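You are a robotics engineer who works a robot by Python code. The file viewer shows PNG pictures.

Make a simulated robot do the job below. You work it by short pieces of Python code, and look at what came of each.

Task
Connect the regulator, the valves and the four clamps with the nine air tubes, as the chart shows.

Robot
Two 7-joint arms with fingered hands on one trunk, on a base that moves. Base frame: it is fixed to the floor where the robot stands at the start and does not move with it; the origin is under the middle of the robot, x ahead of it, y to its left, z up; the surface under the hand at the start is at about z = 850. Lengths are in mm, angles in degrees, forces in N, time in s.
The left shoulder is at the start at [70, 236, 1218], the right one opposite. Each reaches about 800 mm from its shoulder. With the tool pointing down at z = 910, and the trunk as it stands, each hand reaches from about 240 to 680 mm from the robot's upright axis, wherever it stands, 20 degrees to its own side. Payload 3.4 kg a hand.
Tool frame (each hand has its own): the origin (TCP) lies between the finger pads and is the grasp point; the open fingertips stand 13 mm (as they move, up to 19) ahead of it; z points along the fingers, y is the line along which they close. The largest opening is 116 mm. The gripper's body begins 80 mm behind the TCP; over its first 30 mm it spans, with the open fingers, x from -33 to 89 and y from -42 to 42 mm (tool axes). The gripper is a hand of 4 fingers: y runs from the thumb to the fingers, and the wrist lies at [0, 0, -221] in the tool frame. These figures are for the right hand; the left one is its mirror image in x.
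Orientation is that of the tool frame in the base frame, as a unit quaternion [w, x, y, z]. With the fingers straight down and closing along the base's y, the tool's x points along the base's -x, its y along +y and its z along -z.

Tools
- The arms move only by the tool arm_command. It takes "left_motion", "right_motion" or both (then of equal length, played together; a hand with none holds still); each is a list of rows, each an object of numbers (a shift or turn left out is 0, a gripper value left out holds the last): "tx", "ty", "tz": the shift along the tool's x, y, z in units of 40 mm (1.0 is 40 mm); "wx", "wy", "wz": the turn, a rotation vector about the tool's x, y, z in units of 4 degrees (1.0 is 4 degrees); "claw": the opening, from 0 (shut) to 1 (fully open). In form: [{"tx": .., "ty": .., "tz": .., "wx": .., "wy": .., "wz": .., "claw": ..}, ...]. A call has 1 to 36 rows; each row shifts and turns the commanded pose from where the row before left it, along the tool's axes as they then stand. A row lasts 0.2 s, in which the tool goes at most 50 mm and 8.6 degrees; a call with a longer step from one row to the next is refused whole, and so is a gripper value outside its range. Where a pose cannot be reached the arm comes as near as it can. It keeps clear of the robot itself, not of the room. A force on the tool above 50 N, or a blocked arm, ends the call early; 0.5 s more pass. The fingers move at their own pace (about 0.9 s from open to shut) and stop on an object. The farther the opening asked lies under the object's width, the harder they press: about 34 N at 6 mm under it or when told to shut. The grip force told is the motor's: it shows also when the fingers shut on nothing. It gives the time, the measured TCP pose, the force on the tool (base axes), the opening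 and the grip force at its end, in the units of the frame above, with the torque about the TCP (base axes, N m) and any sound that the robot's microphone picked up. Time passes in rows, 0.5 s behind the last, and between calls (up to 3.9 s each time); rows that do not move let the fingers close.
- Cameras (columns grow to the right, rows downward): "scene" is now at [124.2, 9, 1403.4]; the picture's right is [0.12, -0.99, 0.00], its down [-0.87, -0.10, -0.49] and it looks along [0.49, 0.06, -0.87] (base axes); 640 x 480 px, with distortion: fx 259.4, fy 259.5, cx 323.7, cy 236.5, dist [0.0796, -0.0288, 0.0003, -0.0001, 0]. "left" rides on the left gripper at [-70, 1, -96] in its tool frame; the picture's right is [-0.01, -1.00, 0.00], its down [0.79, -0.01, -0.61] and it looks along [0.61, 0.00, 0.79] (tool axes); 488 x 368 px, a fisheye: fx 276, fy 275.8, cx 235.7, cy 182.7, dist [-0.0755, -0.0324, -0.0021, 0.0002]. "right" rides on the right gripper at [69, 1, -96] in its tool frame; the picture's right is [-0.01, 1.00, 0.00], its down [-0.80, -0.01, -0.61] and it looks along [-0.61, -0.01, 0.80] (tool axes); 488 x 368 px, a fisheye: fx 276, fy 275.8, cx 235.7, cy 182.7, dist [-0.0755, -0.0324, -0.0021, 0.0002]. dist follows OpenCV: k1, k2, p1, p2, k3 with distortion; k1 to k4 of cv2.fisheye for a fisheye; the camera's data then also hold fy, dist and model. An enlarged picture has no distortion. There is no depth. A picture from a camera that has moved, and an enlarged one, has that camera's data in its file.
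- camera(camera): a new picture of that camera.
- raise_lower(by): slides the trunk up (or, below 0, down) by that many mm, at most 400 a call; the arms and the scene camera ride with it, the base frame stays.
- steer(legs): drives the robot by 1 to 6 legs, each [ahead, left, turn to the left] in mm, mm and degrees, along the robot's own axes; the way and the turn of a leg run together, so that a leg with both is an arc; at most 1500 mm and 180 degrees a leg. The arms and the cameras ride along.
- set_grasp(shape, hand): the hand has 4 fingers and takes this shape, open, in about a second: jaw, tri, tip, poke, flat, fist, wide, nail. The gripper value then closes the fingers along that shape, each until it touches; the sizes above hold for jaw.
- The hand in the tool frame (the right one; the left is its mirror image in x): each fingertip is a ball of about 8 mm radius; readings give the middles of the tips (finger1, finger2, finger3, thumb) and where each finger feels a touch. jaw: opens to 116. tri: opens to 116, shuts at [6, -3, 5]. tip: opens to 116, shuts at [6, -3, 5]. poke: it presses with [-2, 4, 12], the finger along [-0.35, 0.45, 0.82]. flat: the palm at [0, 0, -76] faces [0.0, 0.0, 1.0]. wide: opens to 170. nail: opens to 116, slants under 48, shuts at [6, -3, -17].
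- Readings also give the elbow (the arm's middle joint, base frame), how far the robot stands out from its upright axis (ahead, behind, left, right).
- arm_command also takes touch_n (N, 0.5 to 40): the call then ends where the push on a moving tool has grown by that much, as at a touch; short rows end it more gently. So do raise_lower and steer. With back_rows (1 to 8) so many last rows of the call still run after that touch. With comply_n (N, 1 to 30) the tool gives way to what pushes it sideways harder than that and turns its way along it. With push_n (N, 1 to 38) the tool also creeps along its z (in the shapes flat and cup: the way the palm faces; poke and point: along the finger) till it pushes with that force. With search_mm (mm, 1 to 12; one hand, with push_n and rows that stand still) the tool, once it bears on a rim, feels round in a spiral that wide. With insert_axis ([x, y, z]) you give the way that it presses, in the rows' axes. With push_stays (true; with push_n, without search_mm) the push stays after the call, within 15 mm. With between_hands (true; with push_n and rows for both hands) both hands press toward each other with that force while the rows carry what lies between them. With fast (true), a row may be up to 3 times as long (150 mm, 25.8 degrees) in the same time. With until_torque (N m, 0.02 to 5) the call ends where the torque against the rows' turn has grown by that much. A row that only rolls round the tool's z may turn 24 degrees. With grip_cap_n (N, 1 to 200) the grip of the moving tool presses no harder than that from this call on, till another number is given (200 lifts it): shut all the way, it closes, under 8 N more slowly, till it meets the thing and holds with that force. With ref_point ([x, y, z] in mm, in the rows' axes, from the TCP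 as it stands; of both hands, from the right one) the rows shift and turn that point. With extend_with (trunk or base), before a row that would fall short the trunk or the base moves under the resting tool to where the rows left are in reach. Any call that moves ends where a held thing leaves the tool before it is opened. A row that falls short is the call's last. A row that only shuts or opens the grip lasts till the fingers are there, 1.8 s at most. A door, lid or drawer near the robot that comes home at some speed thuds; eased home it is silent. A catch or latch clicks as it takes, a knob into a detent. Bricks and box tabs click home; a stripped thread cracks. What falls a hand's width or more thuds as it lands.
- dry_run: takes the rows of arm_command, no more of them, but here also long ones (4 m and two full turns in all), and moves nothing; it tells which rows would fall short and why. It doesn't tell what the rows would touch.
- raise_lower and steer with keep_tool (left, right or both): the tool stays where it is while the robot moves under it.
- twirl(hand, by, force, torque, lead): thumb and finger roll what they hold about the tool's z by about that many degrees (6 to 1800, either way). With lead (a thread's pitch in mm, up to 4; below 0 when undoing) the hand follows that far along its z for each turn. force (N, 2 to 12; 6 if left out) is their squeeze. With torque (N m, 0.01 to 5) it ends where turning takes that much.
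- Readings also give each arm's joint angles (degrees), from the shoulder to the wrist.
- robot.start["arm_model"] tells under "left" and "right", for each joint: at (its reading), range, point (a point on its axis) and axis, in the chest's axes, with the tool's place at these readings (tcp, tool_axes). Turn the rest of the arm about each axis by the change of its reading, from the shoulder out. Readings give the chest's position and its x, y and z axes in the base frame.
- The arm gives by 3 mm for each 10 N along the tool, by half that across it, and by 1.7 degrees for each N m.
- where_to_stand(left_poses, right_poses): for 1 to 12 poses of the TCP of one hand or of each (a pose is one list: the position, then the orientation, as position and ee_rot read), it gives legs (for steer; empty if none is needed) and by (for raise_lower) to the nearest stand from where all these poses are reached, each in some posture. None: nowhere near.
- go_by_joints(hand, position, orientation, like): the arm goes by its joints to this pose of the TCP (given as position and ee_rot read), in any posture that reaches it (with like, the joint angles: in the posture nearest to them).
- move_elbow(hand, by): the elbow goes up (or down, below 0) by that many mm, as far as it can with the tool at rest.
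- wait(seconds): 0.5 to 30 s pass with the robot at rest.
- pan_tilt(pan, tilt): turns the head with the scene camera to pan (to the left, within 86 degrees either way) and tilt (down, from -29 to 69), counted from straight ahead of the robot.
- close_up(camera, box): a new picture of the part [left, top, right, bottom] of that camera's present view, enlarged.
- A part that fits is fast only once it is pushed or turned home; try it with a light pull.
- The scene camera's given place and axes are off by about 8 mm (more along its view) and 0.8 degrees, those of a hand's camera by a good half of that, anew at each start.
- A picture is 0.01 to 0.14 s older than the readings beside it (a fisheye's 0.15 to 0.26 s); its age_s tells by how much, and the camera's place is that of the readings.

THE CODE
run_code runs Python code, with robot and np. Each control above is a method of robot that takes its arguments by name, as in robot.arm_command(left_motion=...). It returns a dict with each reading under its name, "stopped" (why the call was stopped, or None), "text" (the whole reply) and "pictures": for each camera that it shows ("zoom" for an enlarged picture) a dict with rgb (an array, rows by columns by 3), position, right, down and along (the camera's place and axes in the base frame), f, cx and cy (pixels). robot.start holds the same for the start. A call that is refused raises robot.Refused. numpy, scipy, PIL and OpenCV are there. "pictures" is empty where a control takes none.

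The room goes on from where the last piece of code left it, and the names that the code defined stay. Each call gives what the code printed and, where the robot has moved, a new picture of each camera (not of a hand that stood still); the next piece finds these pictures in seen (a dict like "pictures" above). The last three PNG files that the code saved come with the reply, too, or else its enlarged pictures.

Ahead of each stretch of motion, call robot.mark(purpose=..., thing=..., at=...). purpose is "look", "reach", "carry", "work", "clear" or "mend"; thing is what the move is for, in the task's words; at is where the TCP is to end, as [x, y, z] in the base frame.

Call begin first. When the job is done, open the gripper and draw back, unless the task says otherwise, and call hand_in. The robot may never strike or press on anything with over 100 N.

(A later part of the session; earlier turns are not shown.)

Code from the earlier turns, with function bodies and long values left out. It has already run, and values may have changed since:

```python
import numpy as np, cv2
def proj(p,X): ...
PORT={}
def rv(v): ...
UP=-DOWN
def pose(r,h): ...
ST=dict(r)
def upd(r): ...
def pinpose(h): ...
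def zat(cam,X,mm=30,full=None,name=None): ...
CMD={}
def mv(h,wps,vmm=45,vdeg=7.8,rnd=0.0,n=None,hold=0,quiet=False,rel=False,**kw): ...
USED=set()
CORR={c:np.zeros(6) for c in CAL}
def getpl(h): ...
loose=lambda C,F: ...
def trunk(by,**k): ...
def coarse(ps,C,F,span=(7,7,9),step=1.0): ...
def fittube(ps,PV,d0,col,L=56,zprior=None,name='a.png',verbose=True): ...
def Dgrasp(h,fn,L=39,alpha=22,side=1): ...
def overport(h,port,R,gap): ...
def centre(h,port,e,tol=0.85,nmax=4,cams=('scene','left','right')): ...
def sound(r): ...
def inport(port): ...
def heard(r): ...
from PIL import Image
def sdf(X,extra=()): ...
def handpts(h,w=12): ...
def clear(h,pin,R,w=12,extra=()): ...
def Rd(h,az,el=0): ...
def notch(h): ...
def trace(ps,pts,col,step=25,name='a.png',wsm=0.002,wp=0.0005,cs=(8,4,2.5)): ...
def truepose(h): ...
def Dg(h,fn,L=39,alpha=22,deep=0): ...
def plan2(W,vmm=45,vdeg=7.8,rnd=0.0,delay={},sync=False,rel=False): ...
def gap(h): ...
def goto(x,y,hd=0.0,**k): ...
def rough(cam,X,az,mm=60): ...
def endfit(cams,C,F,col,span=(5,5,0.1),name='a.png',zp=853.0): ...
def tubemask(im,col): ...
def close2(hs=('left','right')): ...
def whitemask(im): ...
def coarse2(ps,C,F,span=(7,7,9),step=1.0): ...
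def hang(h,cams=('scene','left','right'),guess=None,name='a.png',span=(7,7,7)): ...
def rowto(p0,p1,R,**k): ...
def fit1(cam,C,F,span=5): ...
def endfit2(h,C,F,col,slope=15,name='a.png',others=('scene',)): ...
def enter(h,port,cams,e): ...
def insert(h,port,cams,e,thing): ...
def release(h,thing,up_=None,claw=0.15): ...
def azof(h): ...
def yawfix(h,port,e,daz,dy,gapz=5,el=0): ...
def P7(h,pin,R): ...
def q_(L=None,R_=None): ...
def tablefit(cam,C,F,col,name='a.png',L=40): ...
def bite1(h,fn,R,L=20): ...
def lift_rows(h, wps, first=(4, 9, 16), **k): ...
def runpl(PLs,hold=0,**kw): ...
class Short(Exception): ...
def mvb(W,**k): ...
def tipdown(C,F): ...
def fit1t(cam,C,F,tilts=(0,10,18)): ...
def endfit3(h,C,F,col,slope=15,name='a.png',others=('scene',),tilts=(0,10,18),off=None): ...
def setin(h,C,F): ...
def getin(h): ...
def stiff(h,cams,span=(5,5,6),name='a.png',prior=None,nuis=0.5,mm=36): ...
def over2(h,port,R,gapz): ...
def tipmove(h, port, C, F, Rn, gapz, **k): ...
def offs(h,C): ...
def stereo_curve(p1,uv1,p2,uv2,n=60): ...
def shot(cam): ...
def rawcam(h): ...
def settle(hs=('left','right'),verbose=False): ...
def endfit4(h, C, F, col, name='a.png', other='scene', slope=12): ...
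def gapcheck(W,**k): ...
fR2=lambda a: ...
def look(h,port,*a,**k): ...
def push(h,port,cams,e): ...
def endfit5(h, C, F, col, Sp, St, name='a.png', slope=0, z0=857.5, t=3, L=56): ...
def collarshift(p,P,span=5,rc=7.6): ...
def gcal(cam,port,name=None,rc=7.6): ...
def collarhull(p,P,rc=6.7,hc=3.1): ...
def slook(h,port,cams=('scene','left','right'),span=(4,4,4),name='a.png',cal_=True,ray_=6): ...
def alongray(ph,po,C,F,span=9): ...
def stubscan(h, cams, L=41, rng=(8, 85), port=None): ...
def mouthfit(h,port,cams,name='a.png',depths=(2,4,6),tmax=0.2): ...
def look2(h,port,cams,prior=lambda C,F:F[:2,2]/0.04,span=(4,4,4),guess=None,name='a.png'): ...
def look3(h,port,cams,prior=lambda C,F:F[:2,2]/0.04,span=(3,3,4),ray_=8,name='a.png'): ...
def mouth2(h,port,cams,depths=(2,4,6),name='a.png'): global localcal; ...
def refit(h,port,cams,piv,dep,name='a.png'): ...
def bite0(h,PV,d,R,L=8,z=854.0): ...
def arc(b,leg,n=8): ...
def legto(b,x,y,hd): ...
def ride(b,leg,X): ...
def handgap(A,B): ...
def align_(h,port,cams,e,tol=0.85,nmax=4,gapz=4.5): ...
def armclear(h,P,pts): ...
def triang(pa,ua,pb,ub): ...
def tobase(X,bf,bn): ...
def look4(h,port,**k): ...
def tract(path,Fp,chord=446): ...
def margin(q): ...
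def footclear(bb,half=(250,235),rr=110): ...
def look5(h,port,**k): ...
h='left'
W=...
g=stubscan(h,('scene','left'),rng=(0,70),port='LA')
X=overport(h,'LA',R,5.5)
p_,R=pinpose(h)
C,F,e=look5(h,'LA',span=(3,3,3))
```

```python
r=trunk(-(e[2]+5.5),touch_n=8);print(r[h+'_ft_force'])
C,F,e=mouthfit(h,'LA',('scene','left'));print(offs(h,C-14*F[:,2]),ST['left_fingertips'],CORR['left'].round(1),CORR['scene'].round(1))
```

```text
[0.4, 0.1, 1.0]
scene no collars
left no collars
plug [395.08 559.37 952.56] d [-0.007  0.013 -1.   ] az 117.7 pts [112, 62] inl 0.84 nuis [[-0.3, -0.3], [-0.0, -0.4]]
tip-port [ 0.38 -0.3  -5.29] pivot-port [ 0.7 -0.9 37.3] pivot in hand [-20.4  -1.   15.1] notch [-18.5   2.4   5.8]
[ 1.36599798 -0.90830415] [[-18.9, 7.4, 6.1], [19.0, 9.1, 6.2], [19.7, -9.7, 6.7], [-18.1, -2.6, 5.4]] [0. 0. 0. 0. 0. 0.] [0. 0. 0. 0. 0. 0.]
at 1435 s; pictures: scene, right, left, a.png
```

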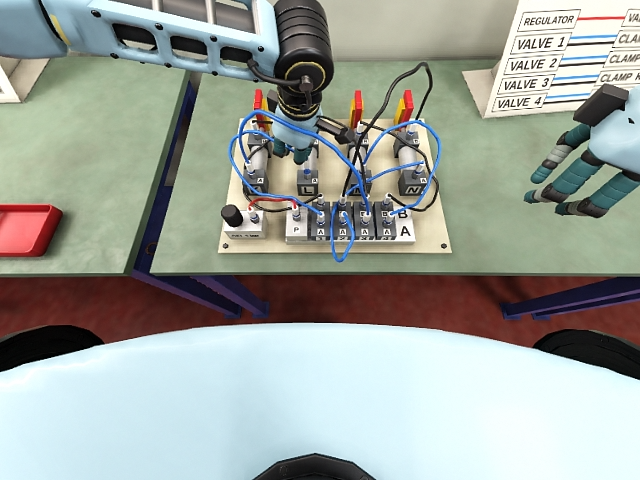

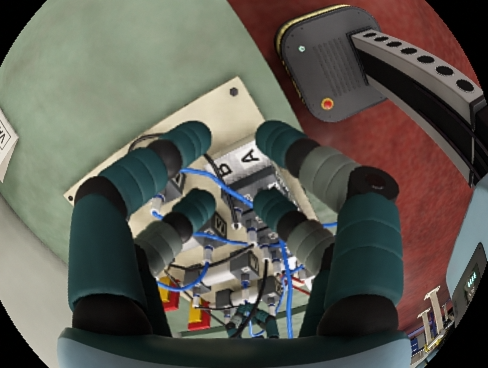

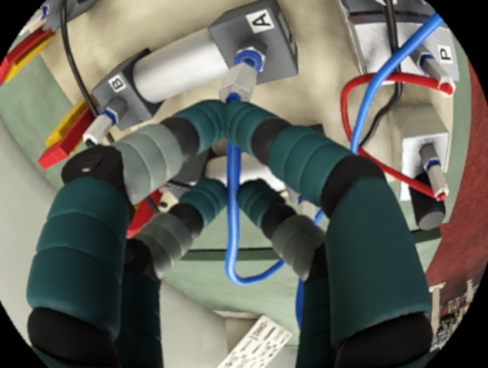

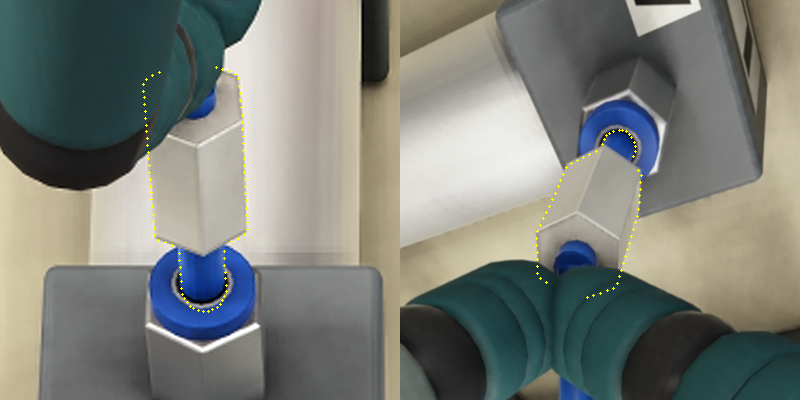

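```python
s,e=push(h,'LA',('scene','left'),e)
```

```text
pushed 21.8 heard snap [0.0, 1.4, 10.6] [[-19.1, 8.1, 5.9], [19.0, 9.1, 6.2], [19.7, -9.7, 6.7], [-17.7, -2.9, 3.8]]
scene no collars
left no collars
plug [395.8  558.89 939.13] d [ 0.017  0.056 -0.998] az 73.0 pts [69, 47] inl 0.82 nuis [[-0.2, -0.1], [-0.1, -0.2]]
tip-port [  1.79   0.43 -18.67] pivot in hand [-20.    0.9  12.3] notch [-18.4   2.6   4.8]
at 1437 s; pictures: scene, right, left, c.png
```

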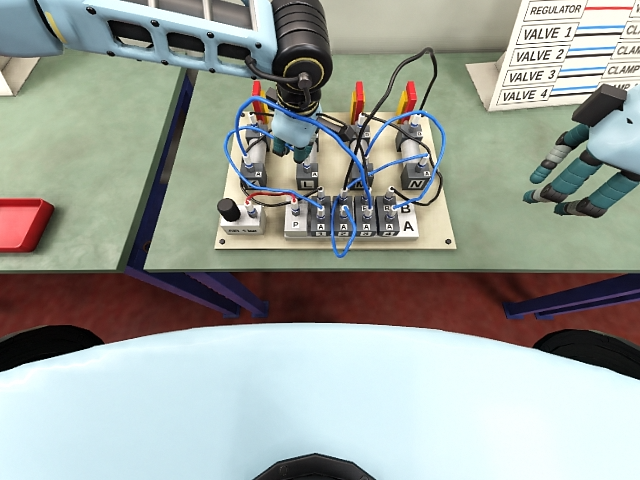

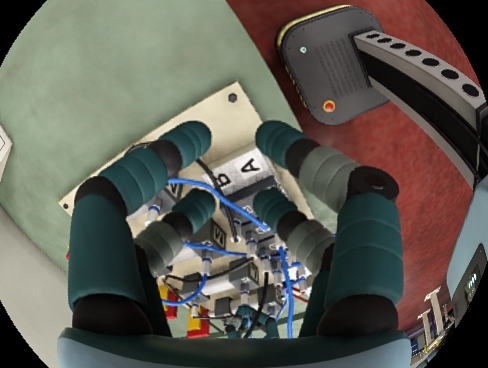

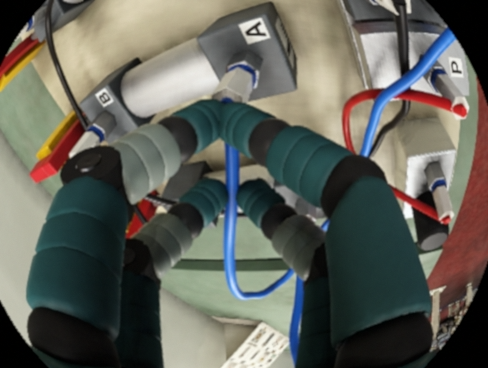

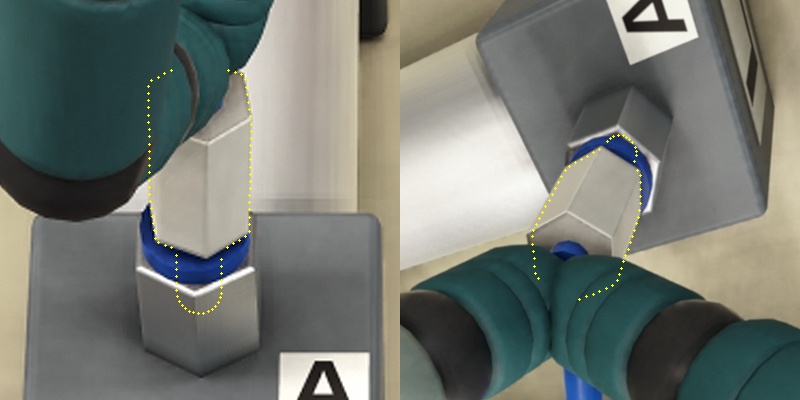

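```python
USED.add('LA')
robot.mark(purpose='clear',thing='last blue air tube at clamp L port A',at=[300,830,1200])
upd(robot.arm_command(left_motion=[{'claw':0.15}]));settle()
for k in CMD: CMD[k]=pose(ST,k)
pin,R0=pinpose(h)
W={'left':[(pin+[4,0,32],R0),(np.array([440,612,1050.]),Rd(h,-110,-3)),(np.array([455,700,1090.]),Rd(h,-85,0)),(np.array([400,830,1110.]),Rd(h,-50,0))]}
mvb(W,dryrun=True,rnd=1.0,vmm=40)
```

```text
13 rows
every row is in reach
left fingertips at the last pose, as now bent (base frame): [[436.0, 812.0, 1108.0], [411.0, 841.0, 1109.0], [385.0, 819.0, 1109.0], [409.0, 791.0, 1108.0]]
at 1439 s; pictures: scene, left
```

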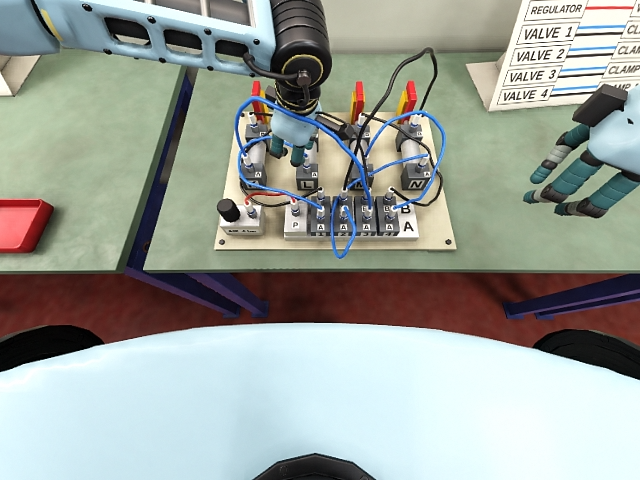

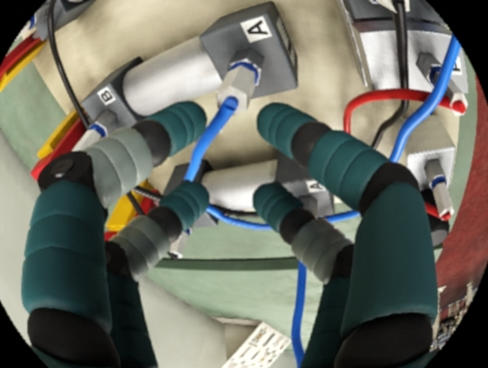

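```python
W={'left':[(pin+[4,0,32],R0),(np.array([445,612,1050.]),Rd(h,-110,-3)),(np.array([468,705,1090.]),Rd(h,-88,0)),(np.array([370,900,1110.]),Rd(h,-60,0))]}
r=mvb(W,rnd=1.0,vmm=40,hold=1)
for k in CORR: CORR[k]=np.zeros(6)
p=zat('scene',np.array([400,500,930.]),300,name='a.png')
```

```text
left pinch [ 367.6  899.7 1106.1] z [ 0.004  0.007 -1.   ] F [-0.5, 0.8, 0.2] w 17.3 gf 0.1 q [127.4, 67.8, -108.5, 98.8, -74.5, 103.9, -117.4] elbow [114.9, 1017.9, 1254.9]
  err [-2.4 -0.3 -4. ] gap 34.0
at 1443 s; pictures: scene, left, a.png
```

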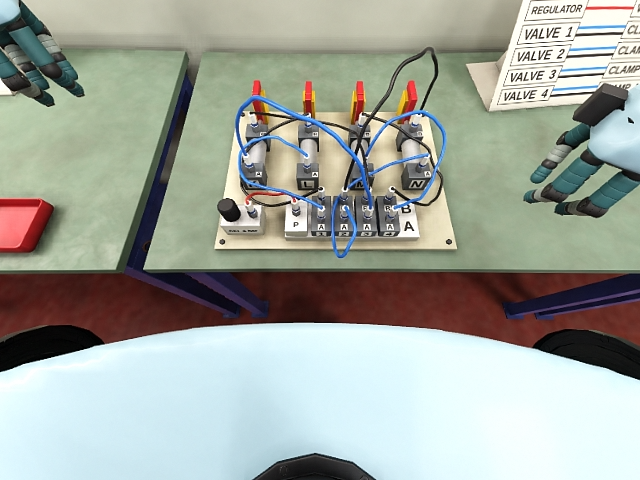

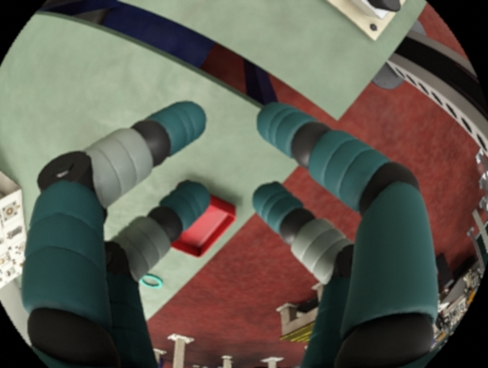

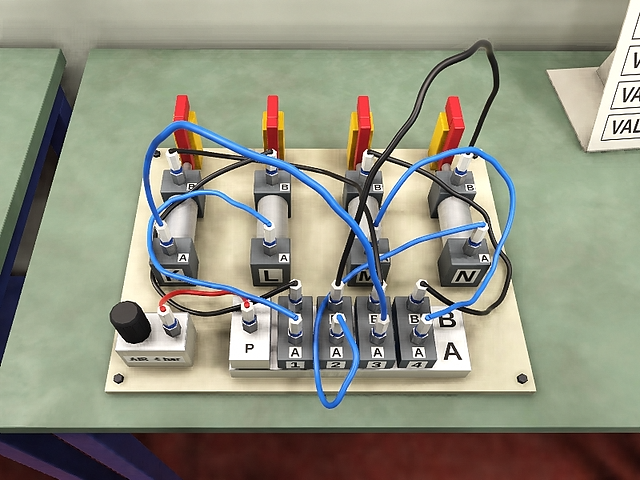

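```python
full=shot('scene');ims=[];names=['R','P','1A','2A','3A','4A','1B','2B','3B','4B','KA','LA','MA','NA','KB','LB','MB','NB']
for n in names:
    q=zat('scene',PORT[n]+[0,0,8],24,full);c=proj(q,PORT[n]+[0,0,8]);im=q['rgb'];x0=int(np.clip(c[0]-200,0,240));im=cv2.resize(np.ascontiguousarray(im[:,x0:x0+400]),(250,300),interpolation=cv2.INTER_AREA)
    cv2.putText(im,n,(5,25),cv2.FONT_HERSHEY_SIMPLEX,0.9,(255,0,255),2);ims.append(im)
Image.fromarray(np.vstack([np.hstack(ims[i:i+6]) for i in(0,6,12)])).save('a.png')
r=robot.close_up(camera='scene',box=[480,0,640,120]);Image.fromarray(r['pictures']['zoom']['rgb']).save('b.png')
ims=[]
for box in([205,75,335,173],[325,75,455,173],[205,160,335,258],[325,160,455,258]):
    ims.append(robot.close_up(camera='scene',box=box)['pictures']['zoom']['rgb'][:480,:636])
Image.fromarray(np.vstack([np.hstack(ims[:2]),np.hstack(ims[2:])])).save('c.png')
```

```text
at 1443 s; pictures: a.png, b.png, c.png
```

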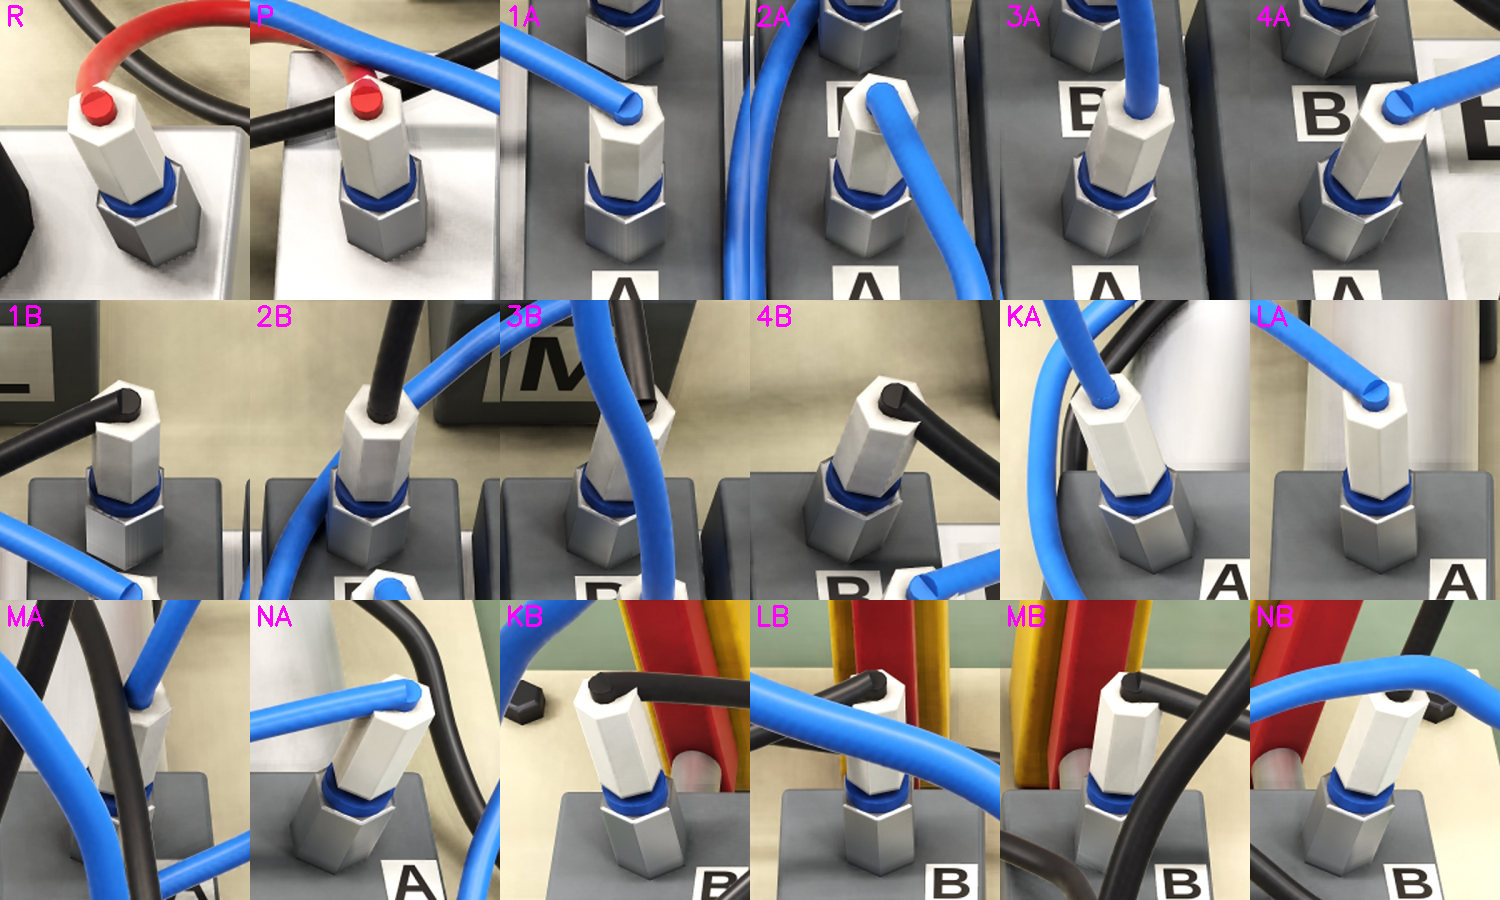

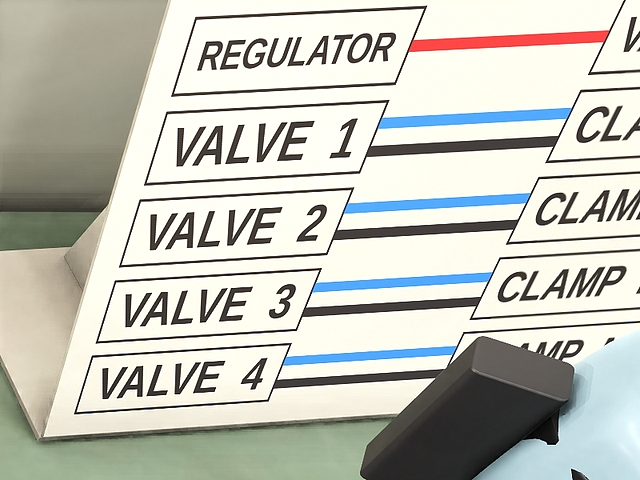

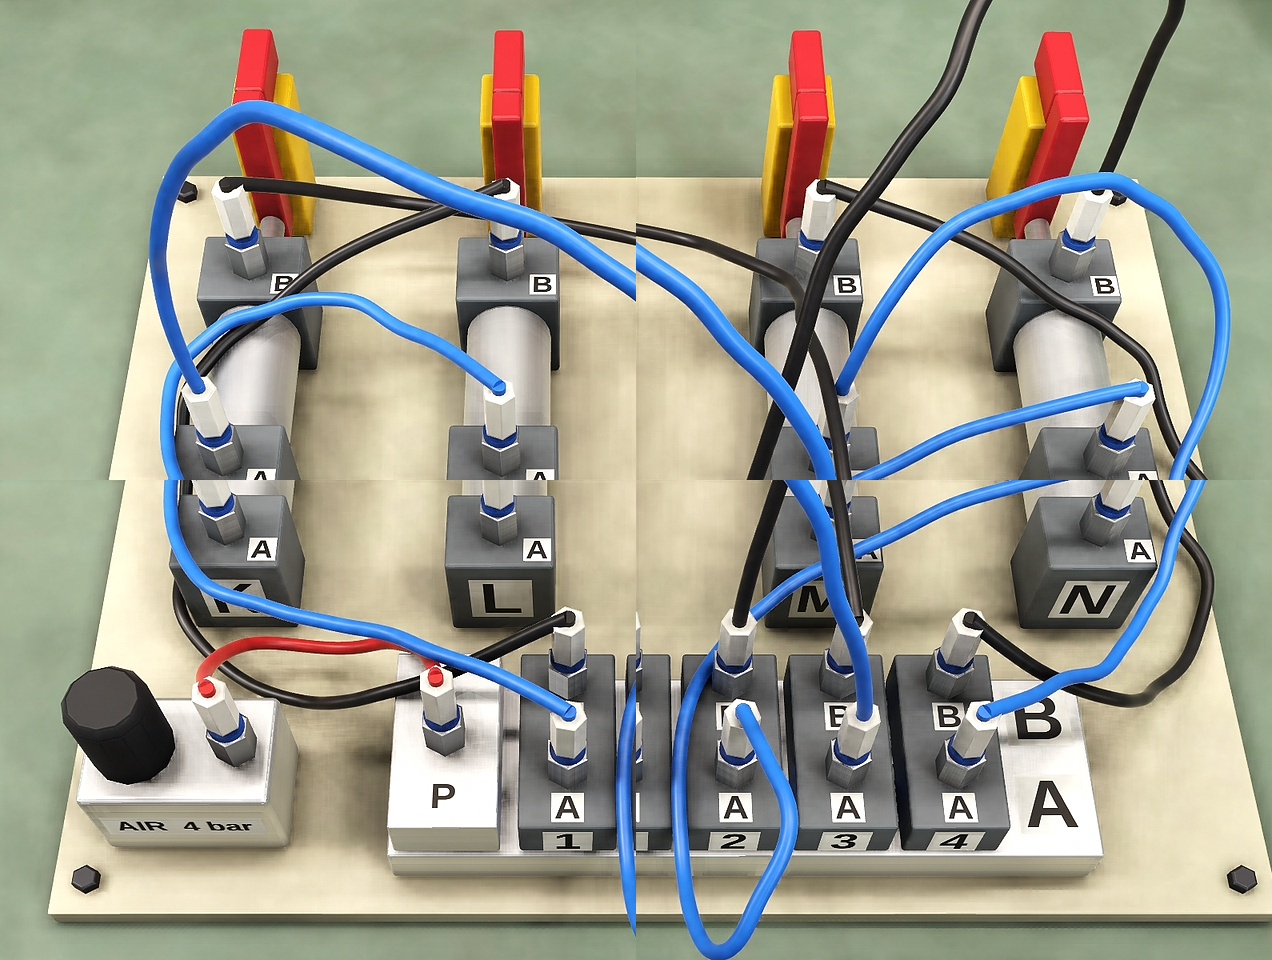

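Request:
hand_in()

```text
Handed in.
```

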